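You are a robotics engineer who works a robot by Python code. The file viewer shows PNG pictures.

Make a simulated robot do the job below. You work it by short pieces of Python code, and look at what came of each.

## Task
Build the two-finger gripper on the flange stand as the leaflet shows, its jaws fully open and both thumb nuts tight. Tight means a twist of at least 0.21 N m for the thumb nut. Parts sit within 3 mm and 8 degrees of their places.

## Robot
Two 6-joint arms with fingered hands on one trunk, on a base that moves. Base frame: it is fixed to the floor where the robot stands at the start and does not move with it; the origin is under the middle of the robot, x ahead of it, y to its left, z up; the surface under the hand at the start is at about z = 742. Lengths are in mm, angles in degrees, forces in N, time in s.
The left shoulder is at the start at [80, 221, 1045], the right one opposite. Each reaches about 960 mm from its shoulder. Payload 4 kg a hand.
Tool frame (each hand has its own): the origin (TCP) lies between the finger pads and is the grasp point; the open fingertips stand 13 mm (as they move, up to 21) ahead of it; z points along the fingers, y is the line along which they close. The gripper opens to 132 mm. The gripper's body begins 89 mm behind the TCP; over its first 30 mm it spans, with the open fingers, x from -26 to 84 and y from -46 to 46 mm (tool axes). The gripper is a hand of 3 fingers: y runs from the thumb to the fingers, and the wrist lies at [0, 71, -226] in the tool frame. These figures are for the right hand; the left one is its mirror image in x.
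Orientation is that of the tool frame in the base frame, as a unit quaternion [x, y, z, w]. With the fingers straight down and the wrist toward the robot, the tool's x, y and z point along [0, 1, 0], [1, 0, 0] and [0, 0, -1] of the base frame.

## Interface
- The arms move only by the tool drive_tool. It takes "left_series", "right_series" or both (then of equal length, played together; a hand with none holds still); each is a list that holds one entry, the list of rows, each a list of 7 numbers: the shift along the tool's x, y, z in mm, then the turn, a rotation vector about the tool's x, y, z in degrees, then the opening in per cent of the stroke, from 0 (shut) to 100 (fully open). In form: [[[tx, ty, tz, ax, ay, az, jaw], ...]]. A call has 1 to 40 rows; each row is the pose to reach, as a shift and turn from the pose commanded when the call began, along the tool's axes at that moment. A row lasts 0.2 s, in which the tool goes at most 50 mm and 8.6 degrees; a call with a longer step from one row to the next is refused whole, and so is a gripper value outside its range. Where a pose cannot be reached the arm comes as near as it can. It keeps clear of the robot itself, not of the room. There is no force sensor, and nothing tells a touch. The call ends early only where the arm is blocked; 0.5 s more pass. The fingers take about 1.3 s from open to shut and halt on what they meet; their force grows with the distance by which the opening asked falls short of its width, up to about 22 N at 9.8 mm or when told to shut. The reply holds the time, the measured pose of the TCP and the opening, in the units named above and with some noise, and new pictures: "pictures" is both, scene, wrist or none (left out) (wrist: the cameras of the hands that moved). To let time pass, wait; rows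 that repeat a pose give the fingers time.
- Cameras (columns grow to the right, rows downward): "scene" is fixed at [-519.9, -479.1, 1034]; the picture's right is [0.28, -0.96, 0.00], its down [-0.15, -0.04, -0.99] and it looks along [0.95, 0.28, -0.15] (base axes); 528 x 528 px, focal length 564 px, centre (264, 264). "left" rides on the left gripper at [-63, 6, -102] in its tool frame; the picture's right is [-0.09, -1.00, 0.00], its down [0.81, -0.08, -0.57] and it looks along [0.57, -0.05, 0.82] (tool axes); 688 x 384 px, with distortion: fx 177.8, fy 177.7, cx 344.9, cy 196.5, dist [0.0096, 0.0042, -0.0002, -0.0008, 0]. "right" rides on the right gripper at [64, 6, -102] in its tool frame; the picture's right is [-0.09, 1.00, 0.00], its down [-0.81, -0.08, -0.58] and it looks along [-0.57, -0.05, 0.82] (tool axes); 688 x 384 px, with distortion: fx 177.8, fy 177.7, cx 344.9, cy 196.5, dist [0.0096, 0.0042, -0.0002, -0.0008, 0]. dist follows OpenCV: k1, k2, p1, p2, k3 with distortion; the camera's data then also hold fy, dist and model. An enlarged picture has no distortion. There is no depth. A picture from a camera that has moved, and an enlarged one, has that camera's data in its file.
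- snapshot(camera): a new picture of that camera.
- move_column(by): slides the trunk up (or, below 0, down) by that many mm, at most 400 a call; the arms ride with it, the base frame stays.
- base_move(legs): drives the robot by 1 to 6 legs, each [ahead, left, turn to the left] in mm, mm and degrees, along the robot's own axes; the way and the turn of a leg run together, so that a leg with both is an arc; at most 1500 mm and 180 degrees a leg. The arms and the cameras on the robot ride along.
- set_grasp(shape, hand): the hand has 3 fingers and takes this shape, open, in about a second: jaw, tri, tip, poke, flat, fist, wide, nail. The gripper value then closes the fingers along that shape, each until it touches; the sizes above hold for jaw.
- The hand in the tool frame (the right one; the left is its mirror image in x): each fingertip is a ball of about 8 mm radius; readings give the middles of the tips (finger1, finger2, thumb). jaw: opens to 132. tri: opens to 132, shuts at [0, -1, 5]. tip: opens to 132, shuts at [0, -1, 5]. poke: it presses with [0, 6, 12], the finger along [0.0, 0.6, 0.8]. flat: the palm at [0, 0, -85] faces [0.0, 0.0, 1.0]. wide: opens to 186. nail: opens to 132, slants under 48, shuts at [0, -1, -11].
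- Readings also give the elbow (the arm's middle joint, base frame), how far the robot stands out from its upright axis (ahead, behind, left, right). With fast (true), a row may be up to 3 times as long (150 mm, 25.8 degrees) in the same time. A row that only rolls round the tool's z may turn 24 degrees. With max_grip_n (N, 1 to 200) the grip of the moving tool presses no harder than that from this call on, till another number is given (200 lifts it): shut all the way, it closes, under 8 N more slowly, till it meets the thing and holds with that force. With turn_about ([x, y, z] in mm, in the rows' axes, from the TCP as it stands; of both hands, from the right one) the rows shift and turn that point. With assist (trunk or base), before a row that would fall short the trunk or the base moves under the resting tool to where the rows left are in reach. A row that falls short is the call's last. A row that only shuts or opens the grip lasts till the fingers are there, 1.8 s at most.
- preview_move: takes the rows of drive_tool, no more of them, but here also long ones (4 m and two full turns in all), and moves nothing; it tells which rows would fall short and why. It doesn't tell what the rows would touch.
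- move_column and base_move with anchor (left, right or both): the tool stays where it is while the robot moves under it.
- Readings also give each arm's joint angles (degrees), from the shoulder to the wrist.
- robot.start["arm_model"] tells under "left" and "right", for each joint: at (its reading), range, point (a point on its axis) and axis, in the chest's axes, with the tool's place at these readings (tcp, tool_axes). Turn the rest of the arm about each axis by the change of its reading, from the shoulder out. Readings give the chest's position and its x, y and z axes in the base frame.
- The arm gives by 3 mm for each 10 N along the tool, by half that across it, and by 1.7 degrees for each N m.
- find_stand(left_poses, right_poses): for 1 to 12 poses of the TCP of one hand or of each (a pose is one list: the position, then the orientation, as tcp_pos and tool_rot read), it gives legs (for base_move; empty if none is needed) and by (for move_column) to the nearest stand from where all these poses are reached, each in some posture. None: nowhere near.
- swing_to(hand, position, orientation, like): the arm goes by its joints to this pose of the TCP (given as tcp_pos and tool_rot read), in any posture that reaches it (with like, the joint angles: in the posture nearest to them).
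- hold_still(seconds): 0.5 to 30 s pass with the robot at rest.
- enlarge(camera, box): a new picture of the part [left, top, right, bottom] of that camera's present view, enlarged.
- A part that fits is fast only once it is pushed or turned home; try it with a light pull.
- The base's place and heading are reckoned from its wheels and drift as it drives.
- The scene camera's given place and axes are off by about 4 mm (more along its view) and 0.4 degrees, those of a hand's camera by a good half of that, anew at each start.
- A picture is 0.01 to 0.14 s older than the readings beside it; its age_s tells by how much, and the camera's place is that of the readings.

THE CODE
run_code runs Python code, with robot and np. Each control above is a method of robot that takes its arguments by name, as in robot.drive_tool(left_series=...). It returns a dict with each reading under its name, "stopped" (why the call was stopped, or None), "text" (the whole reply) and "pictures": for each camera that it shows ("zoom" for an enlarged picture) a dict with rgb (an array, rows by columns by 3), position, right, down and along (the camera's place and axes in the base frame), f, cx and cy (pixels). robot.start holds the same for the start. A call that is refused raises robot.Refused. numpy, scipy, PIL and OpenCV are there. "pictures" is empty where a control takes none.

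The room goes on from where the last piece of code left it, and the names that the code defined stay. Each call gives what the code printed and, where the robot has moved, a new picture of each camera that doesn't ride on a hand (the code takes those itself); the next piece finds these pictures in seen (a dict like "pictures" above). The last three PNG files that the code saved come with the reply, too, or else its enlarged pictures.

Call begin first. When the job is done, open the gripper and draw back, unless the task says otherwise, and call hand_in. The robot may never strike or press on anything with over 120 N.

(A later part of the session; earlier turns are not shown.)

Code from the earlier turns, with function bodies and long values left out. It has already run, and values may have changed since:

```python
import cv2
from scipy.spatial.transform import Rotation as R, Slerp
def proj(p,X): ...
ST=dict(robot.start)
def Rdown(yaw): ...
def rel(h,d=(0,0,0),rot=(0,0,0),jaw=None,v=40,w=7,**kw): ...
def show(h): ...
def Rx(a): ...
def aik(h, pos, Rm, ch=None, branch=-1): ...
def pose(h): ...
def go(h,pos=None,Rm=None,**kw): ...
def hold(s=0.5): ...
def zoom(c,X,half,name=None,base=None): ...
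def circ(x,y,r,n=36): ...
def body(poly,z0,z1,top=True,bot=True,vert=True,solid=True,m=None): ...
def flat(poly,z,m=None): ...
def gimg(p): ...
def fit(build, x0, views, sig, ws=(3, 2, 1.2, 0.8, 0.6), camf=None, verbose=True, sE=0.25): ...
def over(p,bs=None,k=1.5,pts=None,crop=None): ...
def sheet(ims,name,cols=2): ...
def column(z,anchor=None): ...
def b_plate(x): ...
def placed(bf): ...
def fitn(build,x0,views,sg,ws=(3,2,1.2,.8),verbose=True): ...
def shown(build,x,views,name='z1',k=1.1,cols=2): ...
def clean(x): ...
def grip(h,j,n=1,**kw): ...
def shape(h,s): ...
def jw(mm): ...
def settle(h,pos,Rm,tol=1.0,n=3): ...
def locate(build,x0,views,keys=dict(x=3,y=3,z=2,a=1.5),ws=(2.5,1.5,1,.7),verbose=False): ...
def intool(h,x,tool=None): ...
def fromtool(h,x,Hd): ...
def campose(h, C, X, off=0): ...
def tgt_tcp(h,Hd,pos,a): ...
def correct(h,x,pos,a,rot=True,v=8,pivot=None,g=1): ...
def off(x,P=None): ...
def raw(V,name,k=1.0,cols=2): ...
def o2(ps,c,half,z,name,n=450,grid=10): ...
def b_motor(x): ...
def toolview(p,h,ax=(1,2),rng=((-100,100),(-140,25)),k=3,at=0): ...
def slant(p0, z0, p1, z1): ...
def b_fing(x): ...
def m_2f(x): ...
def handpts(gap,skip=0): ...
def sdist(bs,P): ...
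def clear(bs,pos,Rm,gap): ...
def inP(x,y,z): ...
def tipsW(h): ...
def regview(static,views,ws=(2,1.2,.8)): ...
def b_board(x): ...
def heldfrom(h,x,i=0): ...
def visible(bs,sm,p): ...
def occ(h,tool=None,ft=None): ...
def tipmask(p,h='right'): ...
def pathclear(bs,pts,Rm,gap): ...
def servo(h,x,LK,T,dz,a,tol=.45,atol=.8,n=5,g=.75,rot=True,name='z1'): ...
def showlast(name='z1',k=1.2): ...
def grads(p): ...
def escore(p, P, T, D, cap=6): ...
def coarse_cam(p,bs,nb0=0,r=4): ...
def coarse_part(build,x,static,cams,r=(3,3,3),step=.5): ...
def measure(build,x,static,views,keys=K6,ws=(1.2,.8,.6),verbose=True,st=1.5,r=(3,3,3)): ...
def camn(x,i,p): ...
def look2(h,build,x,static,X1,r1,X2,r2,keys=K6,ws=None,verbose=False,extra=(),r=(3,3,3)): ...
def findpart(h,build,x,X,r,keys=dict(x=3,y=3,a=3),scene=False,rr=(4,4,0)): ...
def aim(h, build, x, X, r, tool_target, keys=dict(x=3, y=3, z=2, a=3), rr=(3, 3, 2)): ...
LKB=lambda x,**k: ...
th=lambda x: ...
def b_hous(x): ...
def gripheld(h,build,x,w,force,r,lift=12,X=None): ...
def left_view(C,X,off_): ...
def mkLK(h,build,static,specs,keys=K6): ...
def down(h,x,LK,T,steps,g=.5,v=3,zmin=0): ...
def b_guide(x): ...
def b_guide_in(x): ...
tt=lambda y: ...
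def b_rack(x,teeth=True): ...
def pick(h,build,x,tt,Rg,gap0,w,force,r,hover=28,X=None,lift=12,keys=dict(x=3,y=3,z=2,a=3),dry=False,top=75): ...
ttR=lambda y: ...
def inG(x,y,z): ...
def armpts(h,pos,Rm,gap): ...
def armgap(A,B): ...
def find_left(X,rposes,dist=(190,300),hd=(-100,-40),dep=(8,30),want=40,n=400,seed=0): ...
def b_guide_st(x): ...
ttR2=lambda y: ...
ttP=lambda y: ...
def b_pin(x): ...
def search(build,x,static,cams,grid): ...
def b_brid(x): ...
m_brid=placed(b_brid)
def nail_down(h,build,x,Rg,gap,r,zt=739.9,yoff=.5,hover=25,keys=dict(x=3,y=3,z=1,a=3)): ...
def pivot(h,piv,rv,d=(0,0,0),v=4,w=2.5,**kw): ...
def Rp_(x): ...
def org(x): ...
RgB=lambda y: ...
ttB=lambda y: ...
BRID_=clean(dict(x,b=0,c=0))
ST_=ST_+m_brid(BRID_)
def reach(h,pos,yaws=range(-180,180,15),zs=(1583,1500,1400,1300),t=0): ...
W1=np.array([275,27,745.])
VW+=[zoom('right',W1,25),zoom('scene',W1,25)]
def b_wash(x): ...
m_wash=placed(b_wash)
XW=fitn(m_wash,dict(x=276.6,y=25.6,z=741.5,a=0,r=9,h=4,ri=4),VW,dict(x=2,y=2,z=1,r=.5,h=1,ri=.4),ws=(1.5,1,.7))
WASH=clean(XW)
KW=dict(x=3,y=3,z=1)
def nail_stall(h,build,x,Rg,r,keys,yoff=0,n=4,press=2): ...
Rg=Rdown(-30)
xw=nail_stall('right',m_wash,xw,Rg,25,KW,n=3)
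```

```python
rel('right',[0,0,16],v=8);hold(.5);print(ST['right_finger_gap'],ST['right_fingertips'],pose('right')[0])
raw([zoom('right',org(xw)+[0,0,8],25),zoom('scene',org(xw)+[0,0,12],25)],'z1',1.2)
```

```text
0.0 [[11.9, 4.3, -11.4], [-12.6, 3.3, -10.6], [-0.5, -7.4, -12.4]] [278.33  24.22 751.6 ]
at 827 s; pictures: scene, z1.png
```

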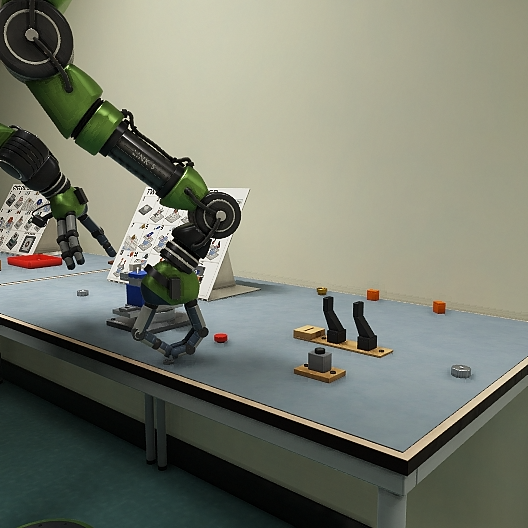

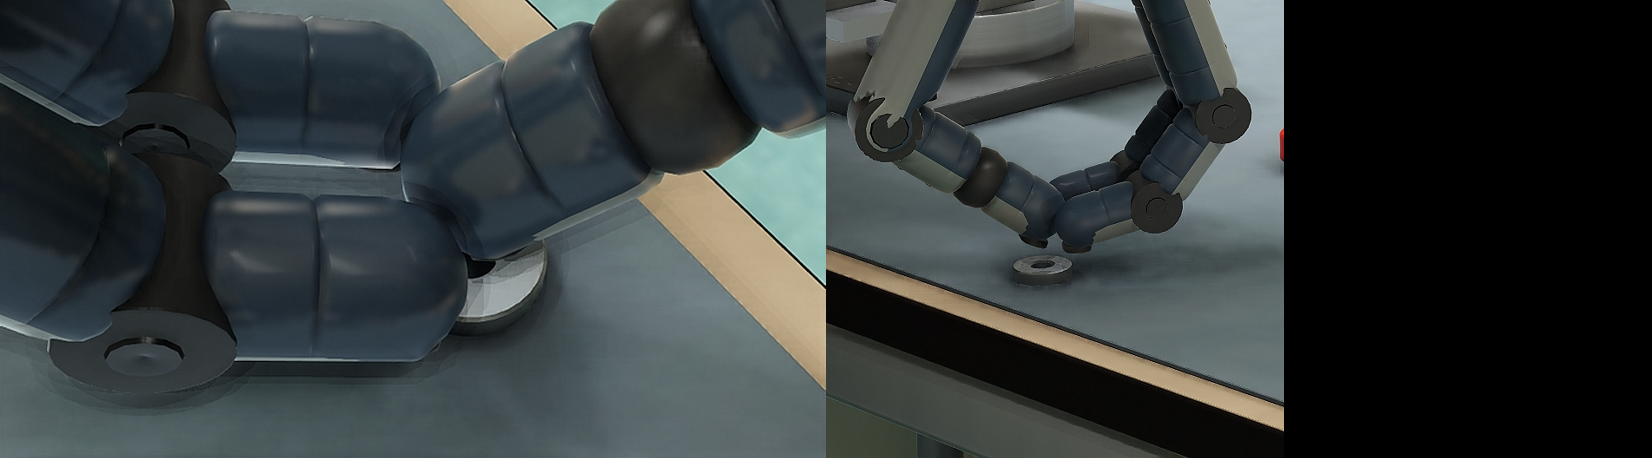

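```python
rel('right',[0,0,10],[0,0,-9],v=8)
def sideview(p,h,half=30,n=640,xoff=0,zc=-8,grid=5):
    # resample a picture onto the tool's y-z plane at x=xoff
    P,Rc=pose(h);u=np.linspace(-half,half,n);w=np.linspace(-half*.6,half*.6,int(n*.6))+zc
    U,Wv=np.meshgrid(u,w);X=P+np.stack([np.full_like(U,xoff),U,Wv],-1).reshape(-1,3)@Rc.T
    uv=proj(p,X).reshape(U.shape+(2,)).astype(np.float32)-.5
    im=cv2.remap(p['rgb'],uv[...,0],uv[...,1],cv2.INTER_CUBIC);im=(255*(im/255.)**.6).astype(np.uint8).copy()
    for g in np.arange(-half,half+1,grid):
        i=int((g+half)/(2*half)*(n-1));im[:,i]=im[:,i]*.6+np.array([255,255,0])*.4;cv2.putText(im,str(g),(i+2,10),0,.35,(255,255,0))
    for g in np.arange(-40,30,grid):
        j=int(round((g-w[0])/(w[-1]-w[0])*(len(w)-1)))
        if 0<=j<len(w): im[j]=im[j]*.6+np.array([255,255,0])*.4;cv2.putText(im,str(g),(2,j-2),0,.35,(255,255,0))
    return im
ims=[]
for g in (28,20,14,9,5,0):
    grip('right',jw(g),3,max_grip_n=5);print(g,ST['right_finger_gap'],ST['right_fingertips'])
    ims.append(sideview(zoom('scene',pose('right')[0]+[0,0,8],25),'right'))
sheet(ims,'z1',3)
```

```text
28 27.8 [[11.1, 22.5, -11.0], [-12.3, 21.9, -11.4], [0.1, -23.4, -12.2]]
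20 20.3 [[12.5, 18.1, -11.2], [-12.4, 18.2, -11.3], [0.1, -19.0, -11.9]]
14 14.7 [[12.1, 16.3, -11.4], [-11.8, 15.2, -10.4], [0.3, -15.9, -11.8]]
9 10.3 [[12.5, 13.3, -10.4], [-11.3, 12.6, -10.4], [-0.3, -13.8, -12.1]]
5 5.7 [[11.9, 11.2, -11.1], [-12.4, 10.9, -10.4], [-0.4, -11.9, -11.9]]
0 0.2 [[11.9, 5.0, -12.0], [-12.2, 5.7, -11.6], [-0.3, -4.4, -13.2]]
at 836 s; pictures: scene, z1.png
```

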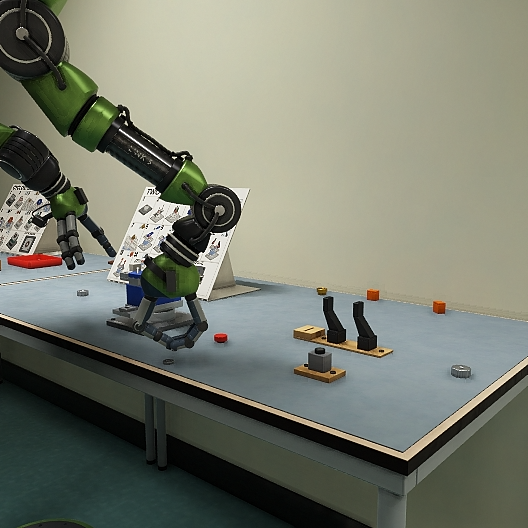

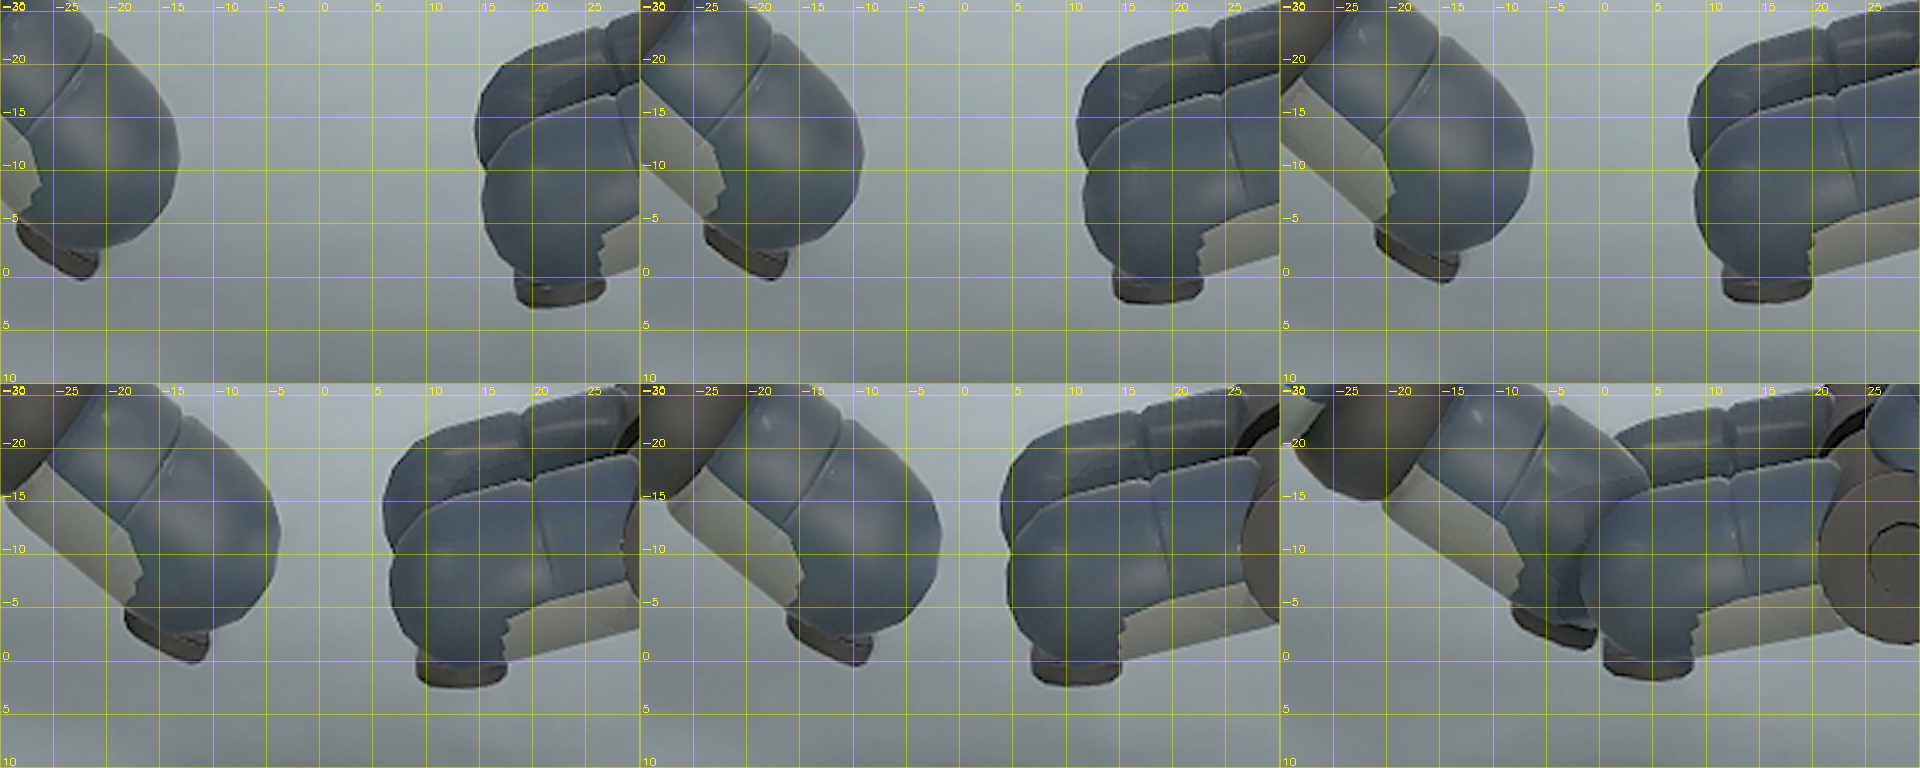

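```python
Rg=Rdown(-39)
def touch_table(h,build,x,Rg,gap,r,keys,yoff=0,zt=739.7,extra=.3):
    X=np.array([x['x'],x['y'],745]);tt=lambda y: np.array([y['x'],y['y'],zt])+Rg[:,1]*yoff
    grip(h,jw(gap),2)
    y=findpart(h,build,dict(x,z=741.5),X,r,dict(x=3,y=3),rr=(6,6,0))
    go(h,tt(y)+[0,0,12],Rg,v=8);y,d=aim(h,build,y,X,r,tt,dict(x=3,y=3),(4,4,0));rel(h,d*[.8,.8,1]+[0,0,3],v=4)
    zs=[]
    for i in range(3):
        y,d=aim(h,build,y,X,r,tt,dict(x=3,y=3),(3,3,0));zs.append(d[2])
        if np.hypot(d[0],d[1])<.9: break
        rel(h,d*[.6,.6,0],v=3)
    rel(h,[0,0,np.mean(zs)+1.0],v=2);grip(h,jw(gap));t0=np.array(ST[h+'_fingertips'])
    for i in range(6):
        z0=pose(h)[0][2];rel(h,[0,0,-.7],v=2);t1=np.array(ST[h+'_fingertips']);print(pose(h)[0],t1[2])
        if np.abs(t1-t0).max()>.05 or pose(h)[0][2]<zt-.5: break
    y,d=aim(h,build,y,X,r,tt,dict(x=3,y=3),(3,3,0));print(d)
    return y
xw=touch_table('right',m_wash,dict(xw,x=272,y=27),Rg,28,25,KW)
i0=sideview(zoom('scene',pose('right')[0]+[0,0,8],25),'right')
grip('right',0,1,max_grip_n=5);print(ST['right_finger_gap'],ST['right_fingertips'],pose('right')[0])
i1=sideview(zoom('scene',pose('right')[0]+[0,0,8],25),'right');v1=zoom('right',org(xw),25)
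rel('right',[0,0,8],v=8);print(ST['right_finger_gap'],ST['right_fingertips'],pose('right')[0])
i2=sideview(zoom('scene',pose('right')[0]+[0,0,8],25),'right');v2=zoom('right',org(xw)+[0,0,8],25)
sheet([i0,i1,i2,over(v1,k=.93),over(v2,k=.93)],'z1',3)
```

```text
fit {'x': (268.98, 0.09), 'y': (26.02, 0.11)} n [197] med [0.08]
fit {'x': (269.28, 0.09), 'y': (25.94, 0.11)} n [211] med [0.12]
fit {'x': (269.67, 0.09), 'y': (25.91, 0.11)} n [200] med [0.1]
fit {'x': (269.78, 0.1), 'y': (26.13, 0.12)} n [205] med [0.11]
fit {'x': (270.03, 0.1), 'y': (24.82, 0.12)} n [202] med [0.1]
[270.26  24.87 741.  ] [ -0.1 -22.8 -11.8]
[270.3   24.78 740.8 ] [ -0.1 -22.8 -11.8]
[269.48  24.63 739.9 ] [ -0.1 -22.8 -11.8]
[269.23  24.96 739.9 ] [ -0.1 -22.8 -11.8]
[269.14  24.92 739.6 ] [ -0.1 -22.8 -11.8]
[269.71  25.83 739.5 ] [ -0.5 -21.7 -11.6]
fit {'x': (271.04, 0.09), 'y': (25.55, 0.11)} n [203] med [0.11]
[ 1.32 -0.28  0.2 ]
8.8 [[11.9, 9.4, -10.9], [-12.4, 9.4, -11.5], [-0.4, -13.2, -12.6]] [269.06  27.29 739.1 ]
8.0 [[12.0, 9.3, -11.1], [-11.7, 8.9, -10.4], [0.0, -13.2, -13.3]] [270.66  24.94 746.8 ]
at 847 s; pictures: scene, z1.png
```

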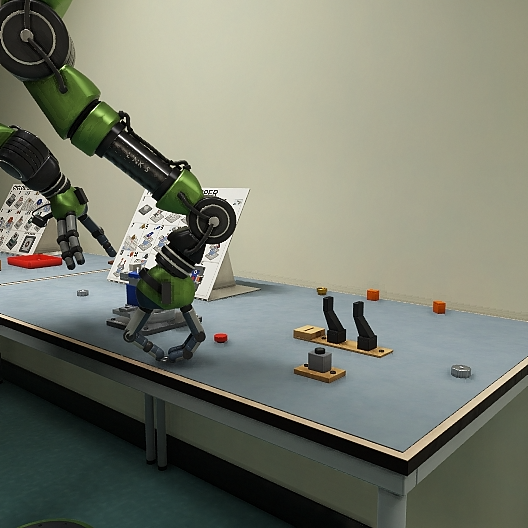

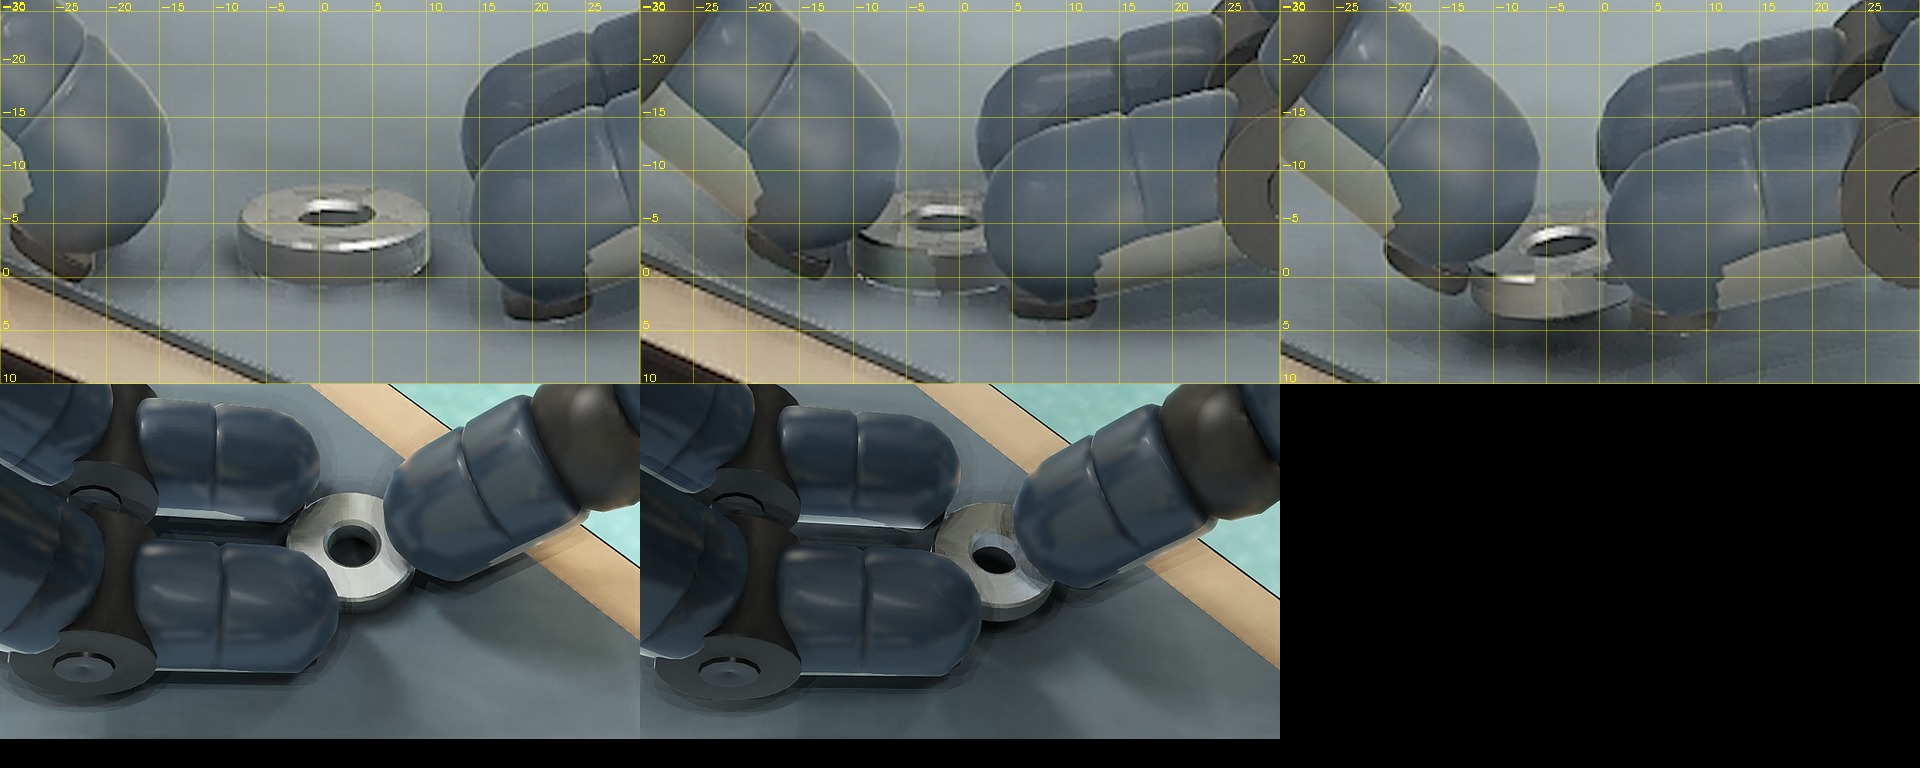

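```python
hold(3);i0=sideview(zoom('scene',pose('right')[0]+[0,0,8],25),'right');print(ST['right_finger_gap'])
rel('right',[30,20,2],v=8);hold(2);print(ST['right_finger_gap'],ST['right_fingertips'])
P=pose('right')[0]
vs=[zoom('right',P+[0,0,3],22),zoom('scene',P+[0,0,8],25)]
sheet([i0,sideview(vs[1],'right'),over(vs[0],k=.93)],'z1',3)
```

```text
8.1
6.5 [[12.0, 9.3, -11.1], [-12.2, 9.6, -10.6], [-0.1, -13.6, -13.2]]
at 854 s; pictures: scene, z1.png
```

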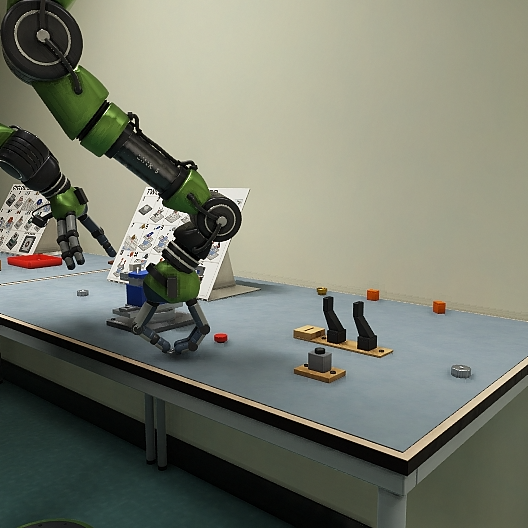

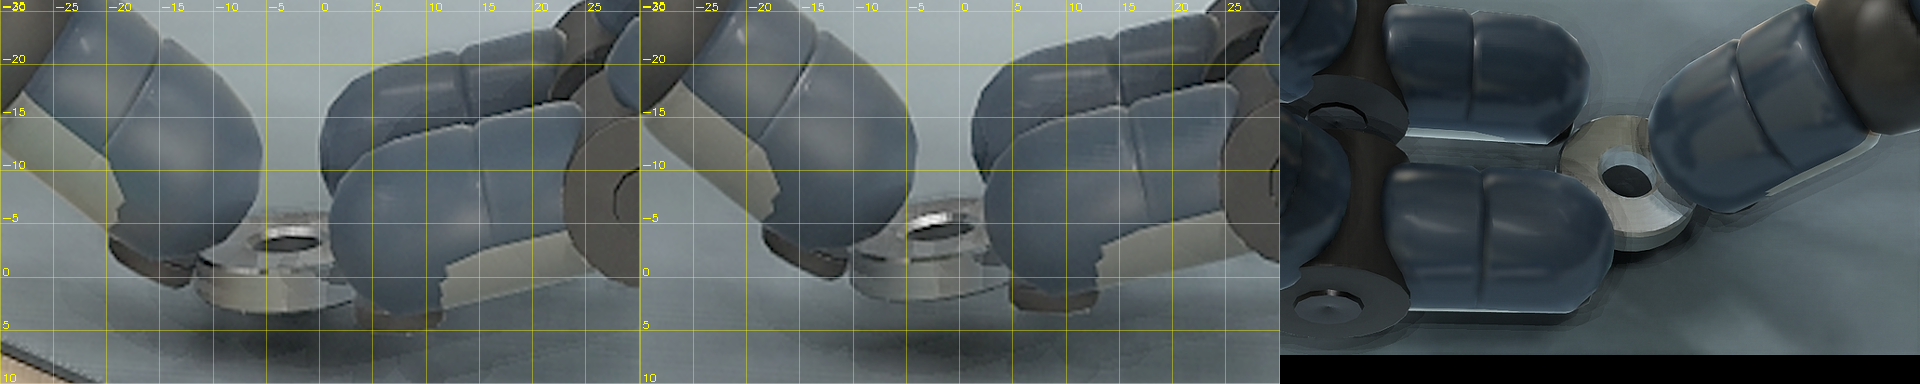

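```python
_occ0=occ
def occ(h,tool=None,ft=None):
    if ST[h+'_shape']!='nail' or ST[h+'_finger_gap']>48: return _occ0(h,tool,ft)
    t,Rc=tool or pose(h);ft=np.array(ft if ft is not None else ST[h+'_fingertips'],float);H=[]
    for i in range(3):
        c=ft[i]
        if i<2: pts=[(c,8.2),(c+[0,14,-4],8.5),(c+[0,25,-7],10.5),(c+[0,40,-38],11),(np.array([c[0],30,-88]),12)]
        else: pts=[(c,9.2),(c+[0,-17,-15],10),(c+[0,-44,-34],12),(np.array([0,-32,-88]),13)]
        for (a,ra),(b,rb) in zip(pts[:-1],pts[1:]):
            for s in np.linspace(0,1,6): H.append(np.r_[a+(b-a)*s,ra+(rb-ra)*s])
    H=np.array(H);return np.c_[H[:,:3]@Rc.T+t,H[:,3]]
for v in vs: tipmask(v)
P,Rc=pose('right')
Hw=(np.array([0,-1.3,-0.7]),Rx(-7)@np.diag([1,-1,-1.]))
x=fromtool('right',WASH,Hw)
KWT=dict(x=2,y=2,z=2,b=6,c=6)
x=coarse_part(m_wash,x,[],vs[:1],(2,2,0))
xw=fitn(m_wash,x,vs,KWT,ws=(1,.7,.5,.4));shown(m_wash,xw,vs,'z1',1.3);Hw=intool('right',xw);print(Hw[0],Hw[1][:,2])
```

```text
fit {'x': (296.78, 0.76), 'y': (48.45, 0.71), 'z': (748.36, 1.22), 'b': (0.61, 1.05), 'c': (-7.77, 1.23)} n [111, 182] med [0.03, 0.03]
[ 0.95 -3.04 -1.25] [ 0.02 -0.14 -0.99]
at 854 s; pictures: z1.png
```

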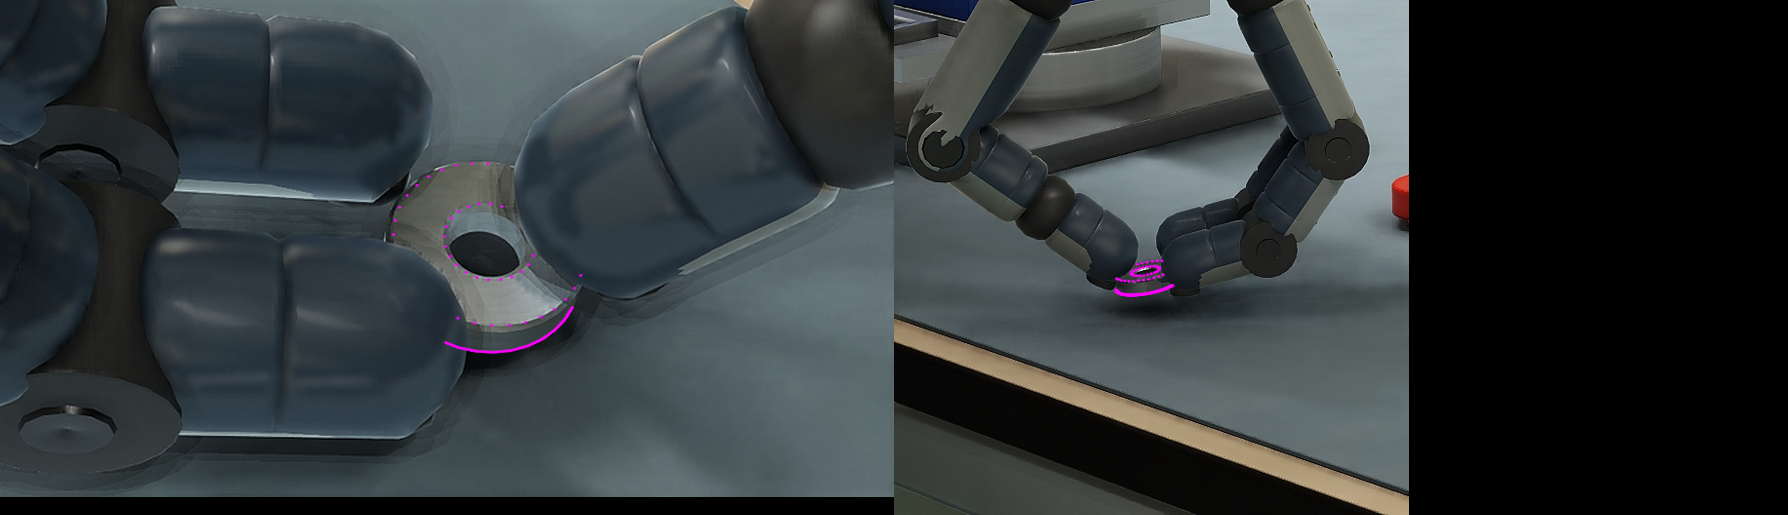

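```python
ROD=[inG(-38+.2,0,36),inG(38+.2,0,36)];print(ROD)
def level_R(H,yaw):
    R0=Rdown(yaw);n=R0@H[1][:,2];ax=np.cross(n,[0,0,1.]);return R.from_rotvec(ax/np.linalg.norm(ax)*np.arcsin(np.linalg.norm(ax))).as_matrix()@R0
for yw in (-39,-50,-60,-75,-90):
    Rm=level_R(Hw,yw)
    print(yw,[ (round(aik('right',r+[0,0,5],Rm)[1]),aik('right',r+[0,0,5],Rm)[0].round()) for r in ROD])
Rw=level_R(Hw,-45)
def carry(h,pts,gmin,v=8,w=3):
    for p,Rm in pts:
        go(h,p,Rm,v=v,w=w);g=ST[h+'_finger_gap'];print('at',np.round(p),'gap',g)
        if g<gmin: raise Exception('lost')
carry('right',[([330,100,765],None),([345,125,872],Rw),(ROD[0]+[0,0,14],Rw)],3.5)
raw([zoom('right',ROD[0]+[0,0,8],25),zoom('scene',ROD[0]+[0,0,8],25),zoom('left',ROD[0]+[0,0,8],25)],'z1',1,3)
```

```text
[array([379.56, 243.39, 860.54]), array([455.56, 242.79, 860.54])]
-39 [(16, array([-21., -12.,   0.,  86.,  41., -99.,  58.])), (13, array([ -16.,   -1.,    0.,   75.,   40., -102.,   54.]))]
-50 [(22, array([-19., -14.,   0.,  88.,  45., -93.,  64.])), (19, array([-15.,  -4.,   0.,  78.,  43., -96.,  61.]))]
-60 [(29, array([-18., -17.,   0.,  90.,  47., -86.,  70.])), (25, array([-14.,  -6.,   0.,  81.,  46., -90.,  68.]))]
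-75 [(40, array([-18., -21.,   0.,  93.,  50., -75.,  78.])), (35, array([-13., -10.,   0.,  85.,  49., -80.,  77.]))]
-90 [(42, array([-20., -24.,   0.,  95.,  52., -62.,  88.])), (47, array([-14., -14.,   0.,  88.,  51., -68.,  87.]))]
at [330 100 765] gap 6.6
at [345 125 872] gap 6.9
at [380. 243. 875.] gap 7.0
at 863 s; pictures: scene
```

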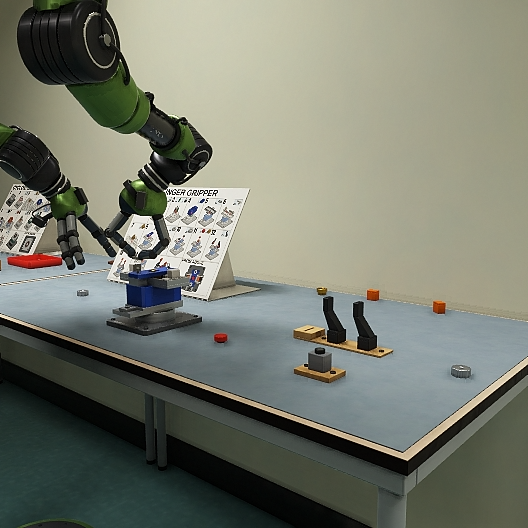

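```python
def m_rods(x):
    return [body(circ(x['x0'],x['y0'],3,24),848,x['zt']-.9,top=False,bot=False,vert=True),flat(circ(x['x0'],x['y0'],x['rt'],20),x['zt']),
            body(circ(x['x1'],x['y1'],3,24),848,x['zt']-.9,top=False,bot=False,vert=True),flat(circ(x['x1'],x['y1'],x['rt'],20),x['zt'])]
RODS=dict(x0=ROD[0][0],y0=ROD[0][1],x1=ROD[1][0],y1=ROD[1][1],zt=860.5,rt=2.1)
vs=[tipmask(zoom(c,ROD[0]+[5,0,0],r)) for c,r in (('right',32),('scene',35),('left',35))]
x=fromtool('right',WASH,Hw)
f=lambda y: m_wash(y)+ST_+m_rods(RODS)
xx,f=measure(m_wash,x,ST_+m_rods(RODS),vs,KWT,(1.2,.8,.6),True,r=(2,2,2));print(off(xx,ROD[0]),intool('right',xx)[0])
shown(f,xx,vs,'z1',1.35)
```

```text
fit {'x': (377.94, 0.19), 'y': (244.49, 0.19), 'z': (876.79, 0.1), 'b': (-2.56, 0.75), 'c': (2.68, 0.88)} n [290, 929, 744] med [0.07, 0.14, 0.13]
  cam shifts [array([-0.25, -0.15, -2.7 ]), array([-0.21,  0.05, -0.15]), array([-0.42,  1.18, -0.42])]
(array([-1.62,  1.1 , 16.25]), array([44.93, -2.56,  2.68])) [-1.12 -1.5  -0.82]
at 863 s; pictures: z1.png
```

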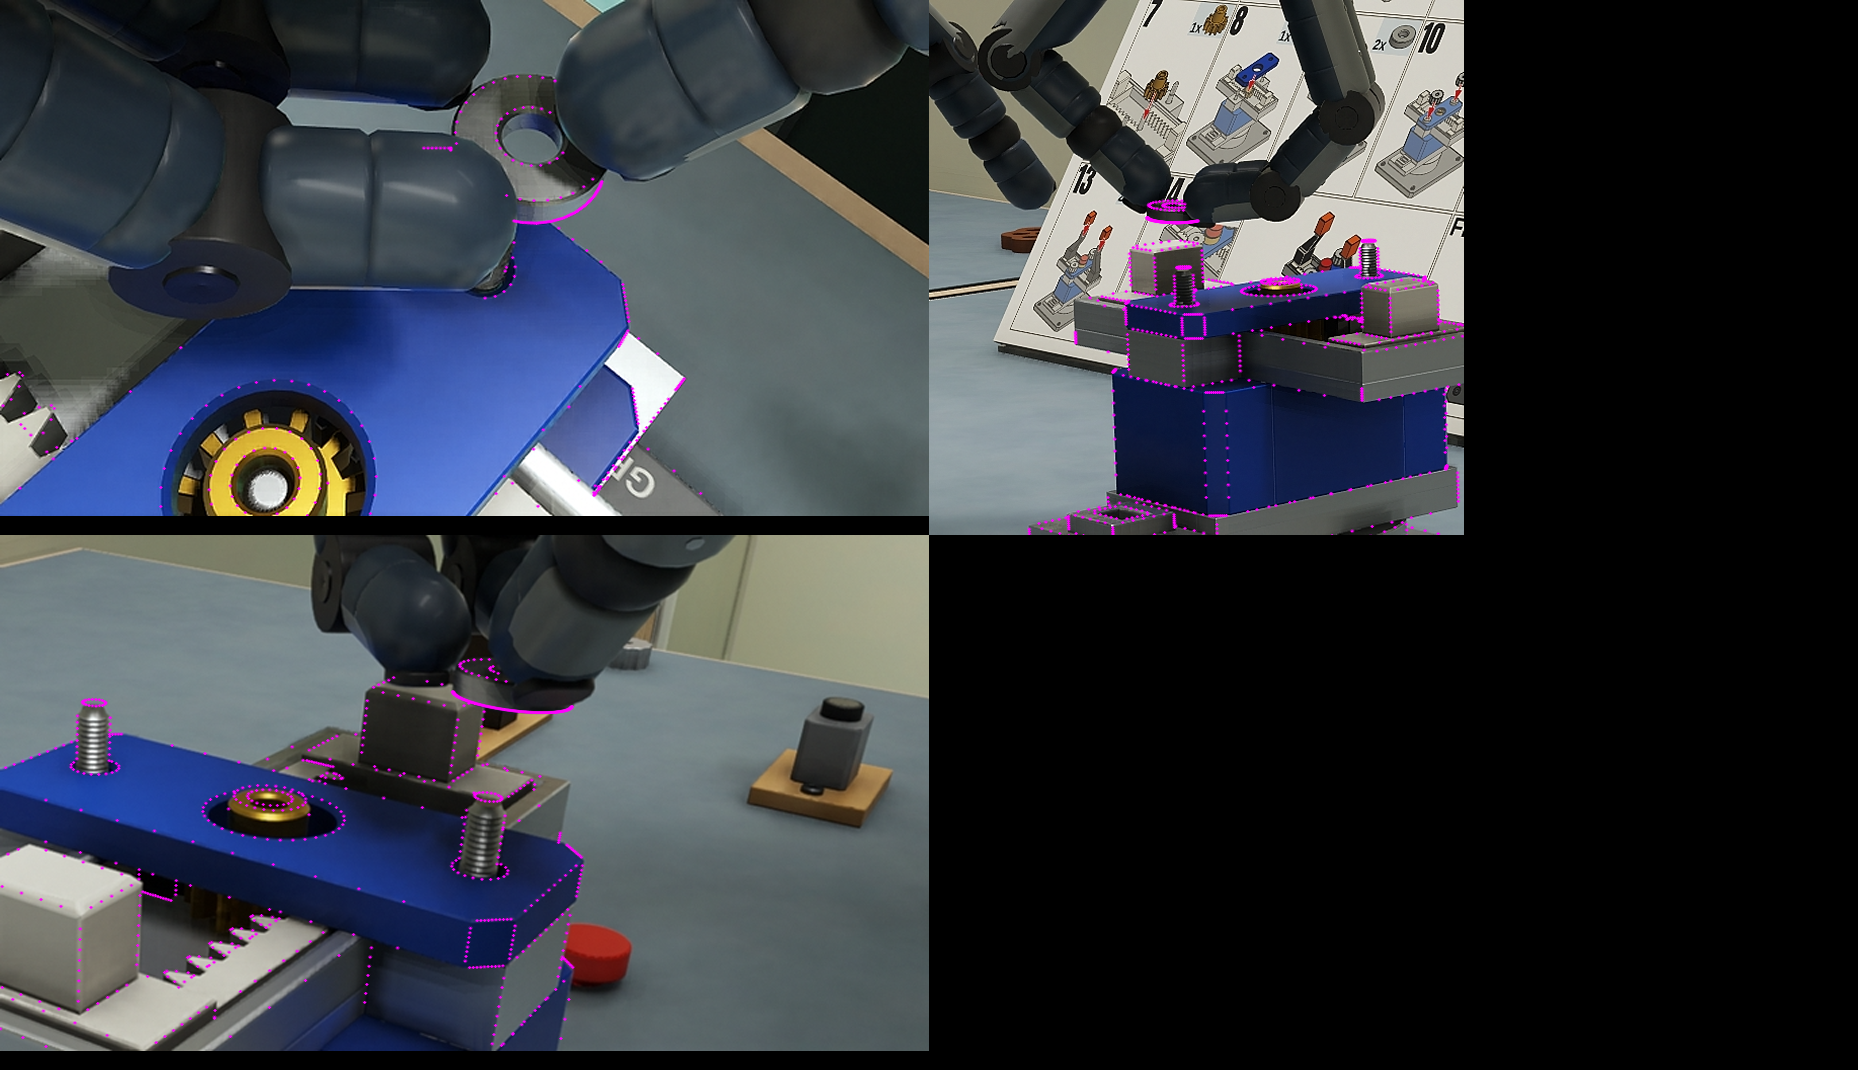

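```python
cams=[camn(xx,i,p) for i,p in enumerate(vs)]
RODS=fit(lambda y:m_rods(y)+[dict(b,top=False,bot=False,vert=False) for b in m_brid(BRID_)],RODS,cams[1:],dict(x0=.5,y0=.5,x1=.5,y1=.5,zt=1,rt=.5),ws=(1,.7,.5))
ROD=[np.array([RODS['x%d'%i],RODS['y%d'%i],RODS['zt']]) for i in (0,1)]
STR=ST_+m_rods(RODS)
LK=mkLK('right',m_wash,STR,[('right',ROD[0]+[5,0,0],32),('scene',ROD[0]+[5,0,0],35),('left',ROD[0]+[5,0,0],35)],keys=KWT)
x=servo('right',clean(xx),LK,ROD[0],3,xx['a'],tol=.4,atol=3,rot=False);showlast(k=1.35)
```

```text
fit {'x0': (379.4, 0.16), 'y0': (243.33, 0.28), 'x1': (455.61, 0.22), 'y1': (242.85, 0.27), 'zt': (859.61, 0.13), 'rt': (2.04, 0.23)} n [72, 71] med [0.13, 0.09]
servo [-0.53  0.83  3.3 ] [44.93 -1.7   1.98]
servo [ 0.01 -0.24  1.83] [44.93 -2.08  2.39]
at 865 s; pictures: scene, z1.png
```

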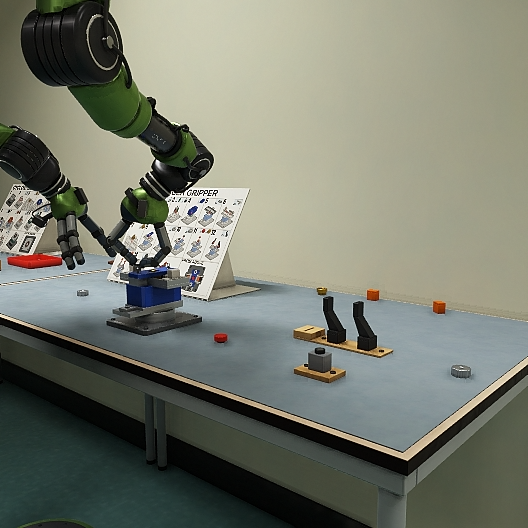

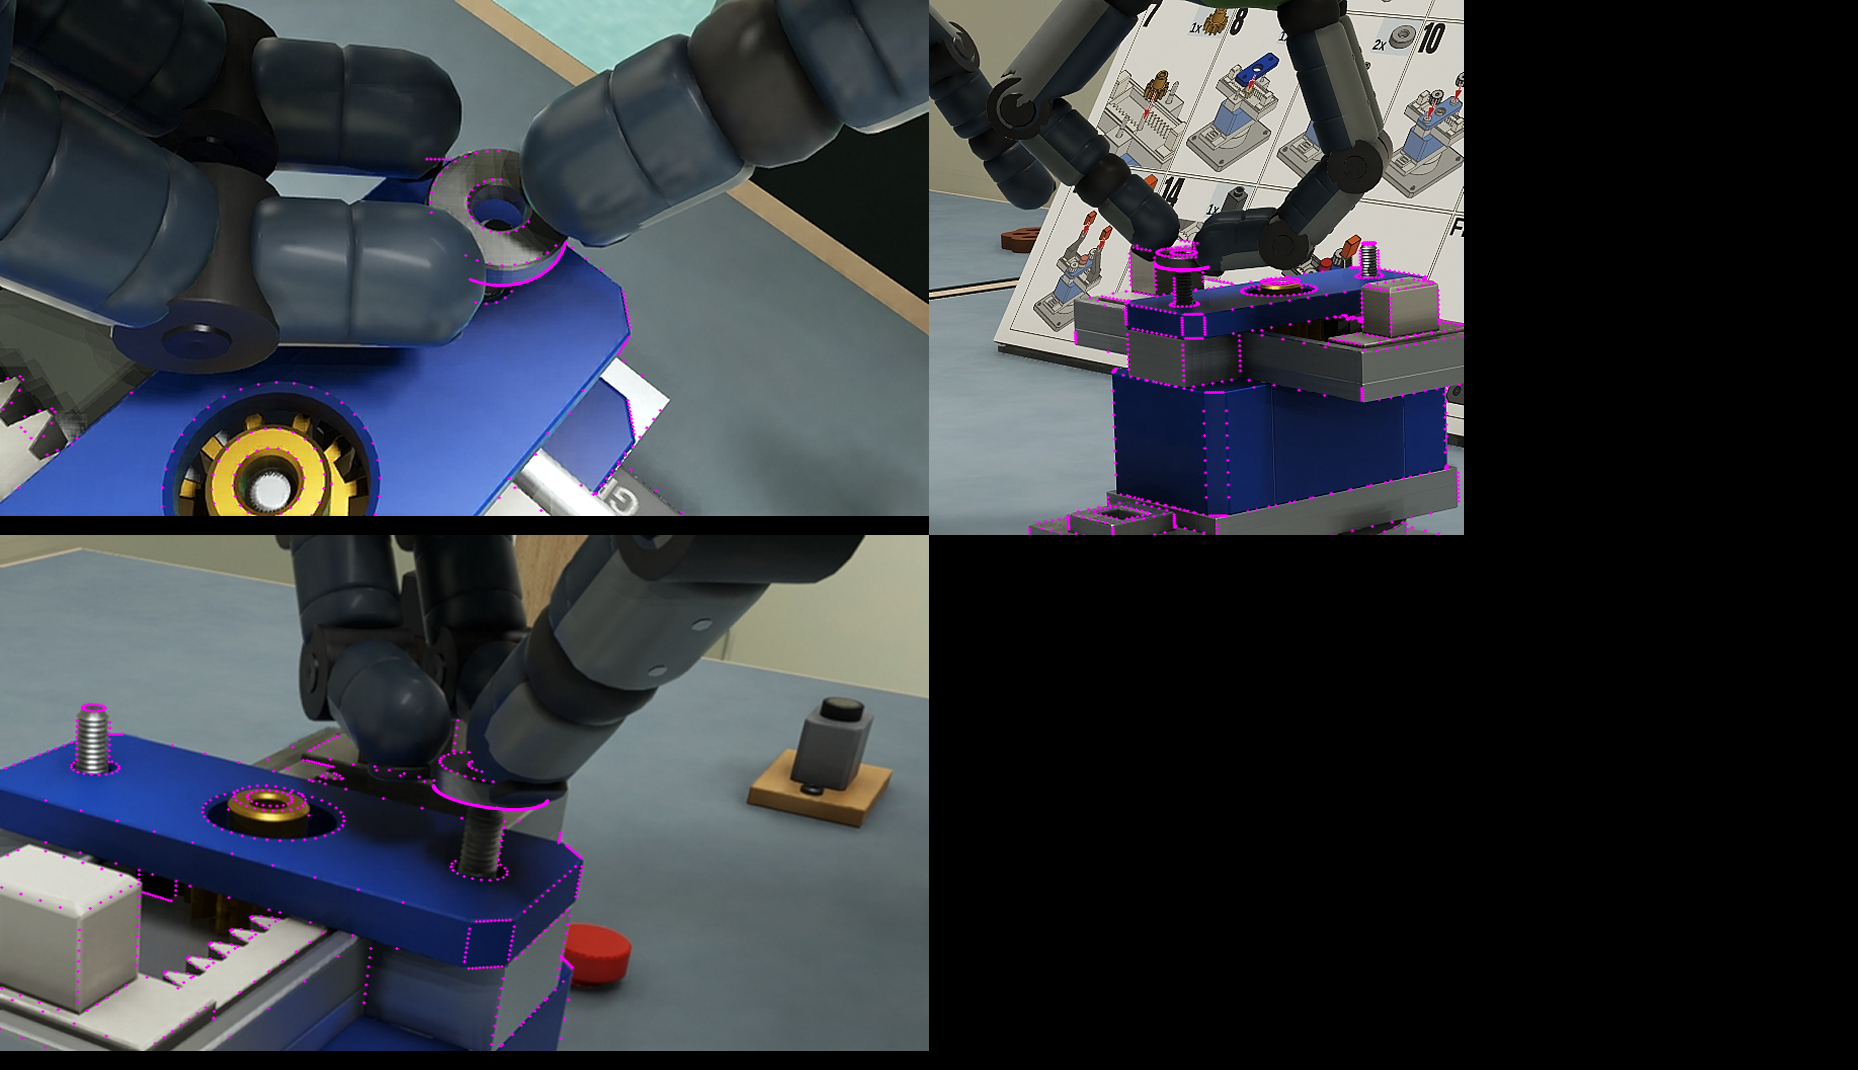

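```python
x=down('right',x,LK,ROD[0],[2.4,2.4,2.4],zmin=-11);showlast(k=1.35)
```

```text
down 2.4 [0.39 0.07 0.69] [44.93  0.4   4.4 ] tcp [382.25 241.85 858.4 ] gap 7.0
down 2.4 [ 0.13 -0.17 -2.1 ] [44.93  0.89  5.15] tcp [380.39 241.12 856.6 ] gap 7.1
down 2.4 [-0.07 -0.1  -5.29] [44.93  0.26  5.71] tcp [381.64 241.02 852.4 ] gap 7.1
at 867 s; pictures: scene, z1.png
```

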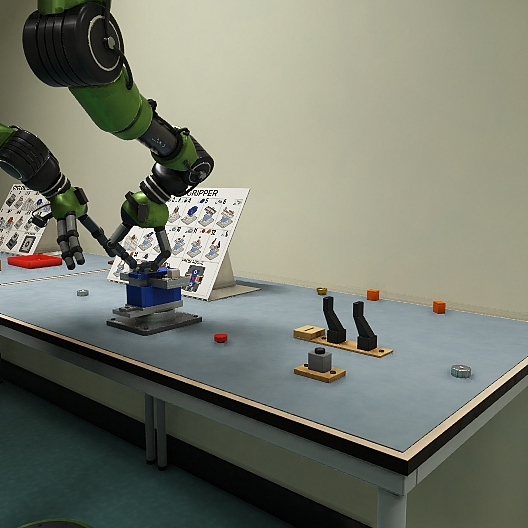

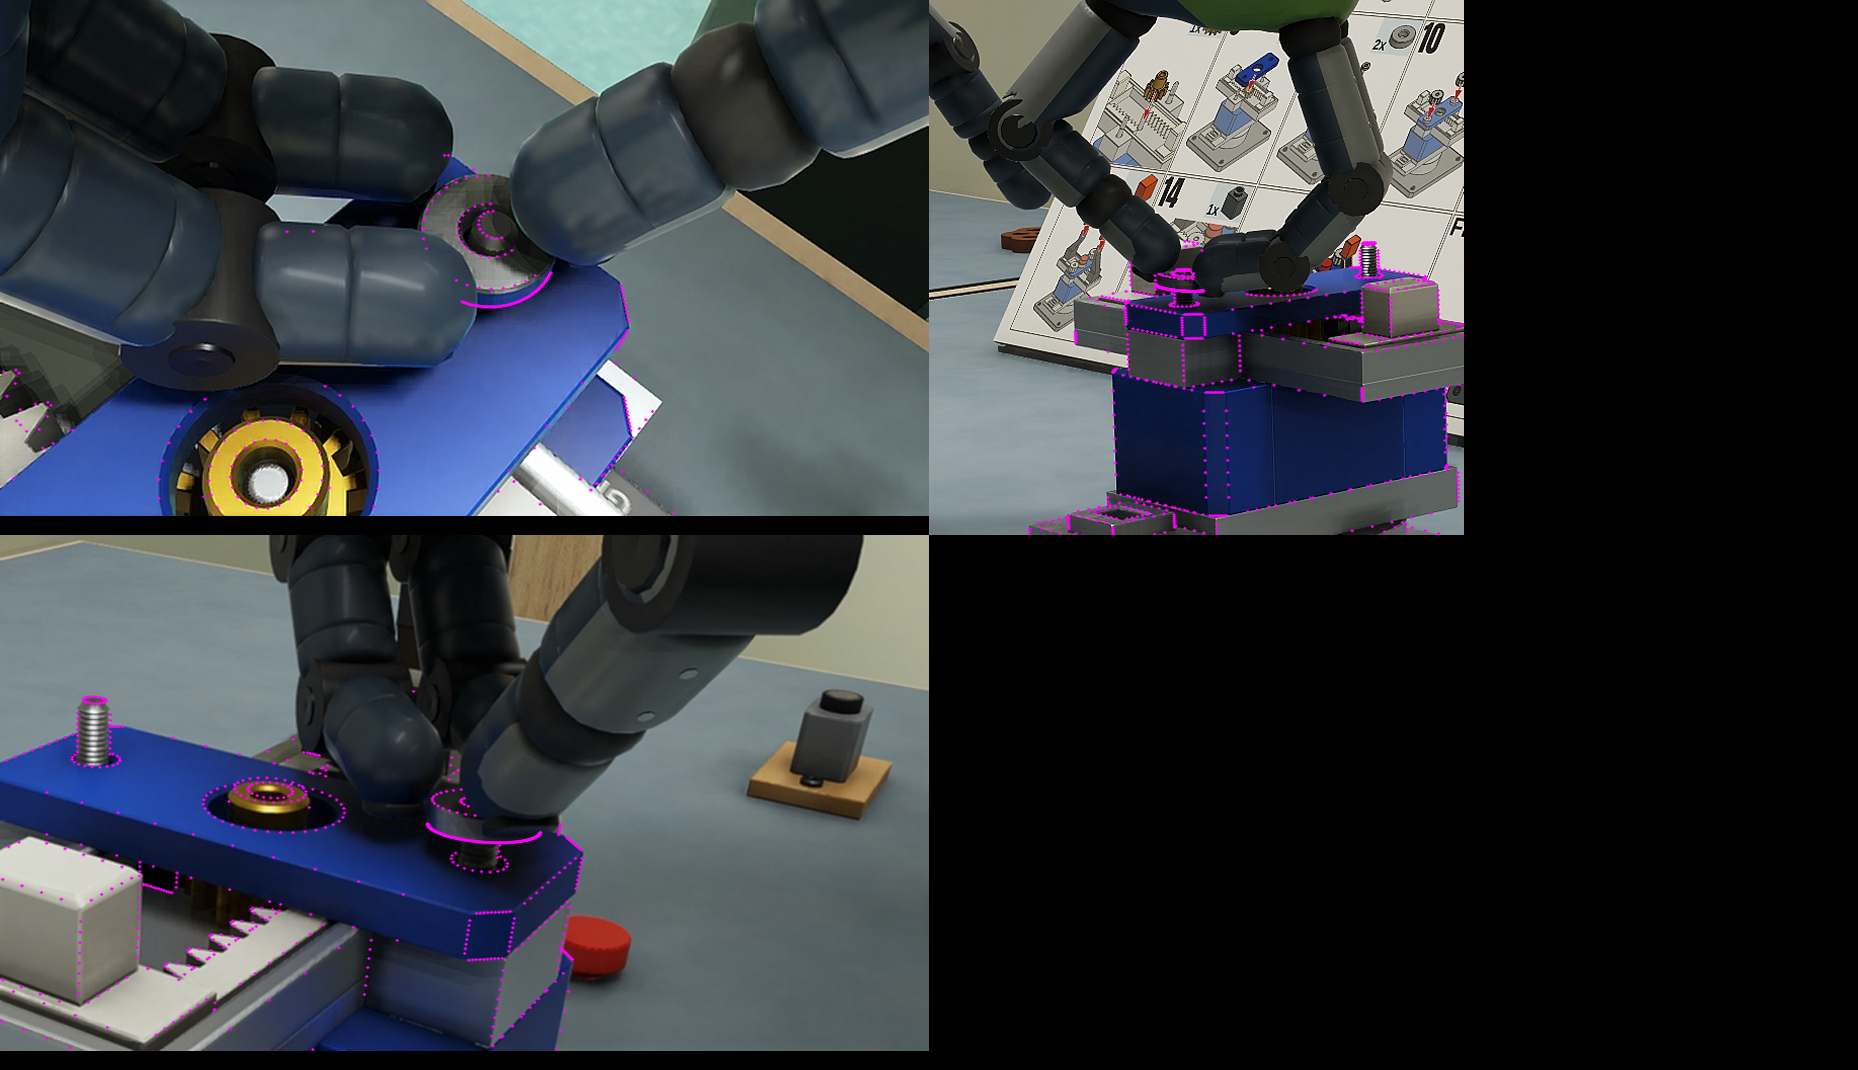

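```python
rel('right',[0,0,-1.8],v=2);grip('right',jw(26),3);rel('right',[0,0,30],v=8)
x,f,vs=LK(dict(x,z=848.8,b=0,c=0));print(off(x,ROD[0]));showlast(k=1.35);WA1=clean(x)
```

```text
(array([  0.54,  -0.06, -10.94]), array([44.93, -1.36,  0.47]))
at 870 s; pictures: scene, z1.png
```

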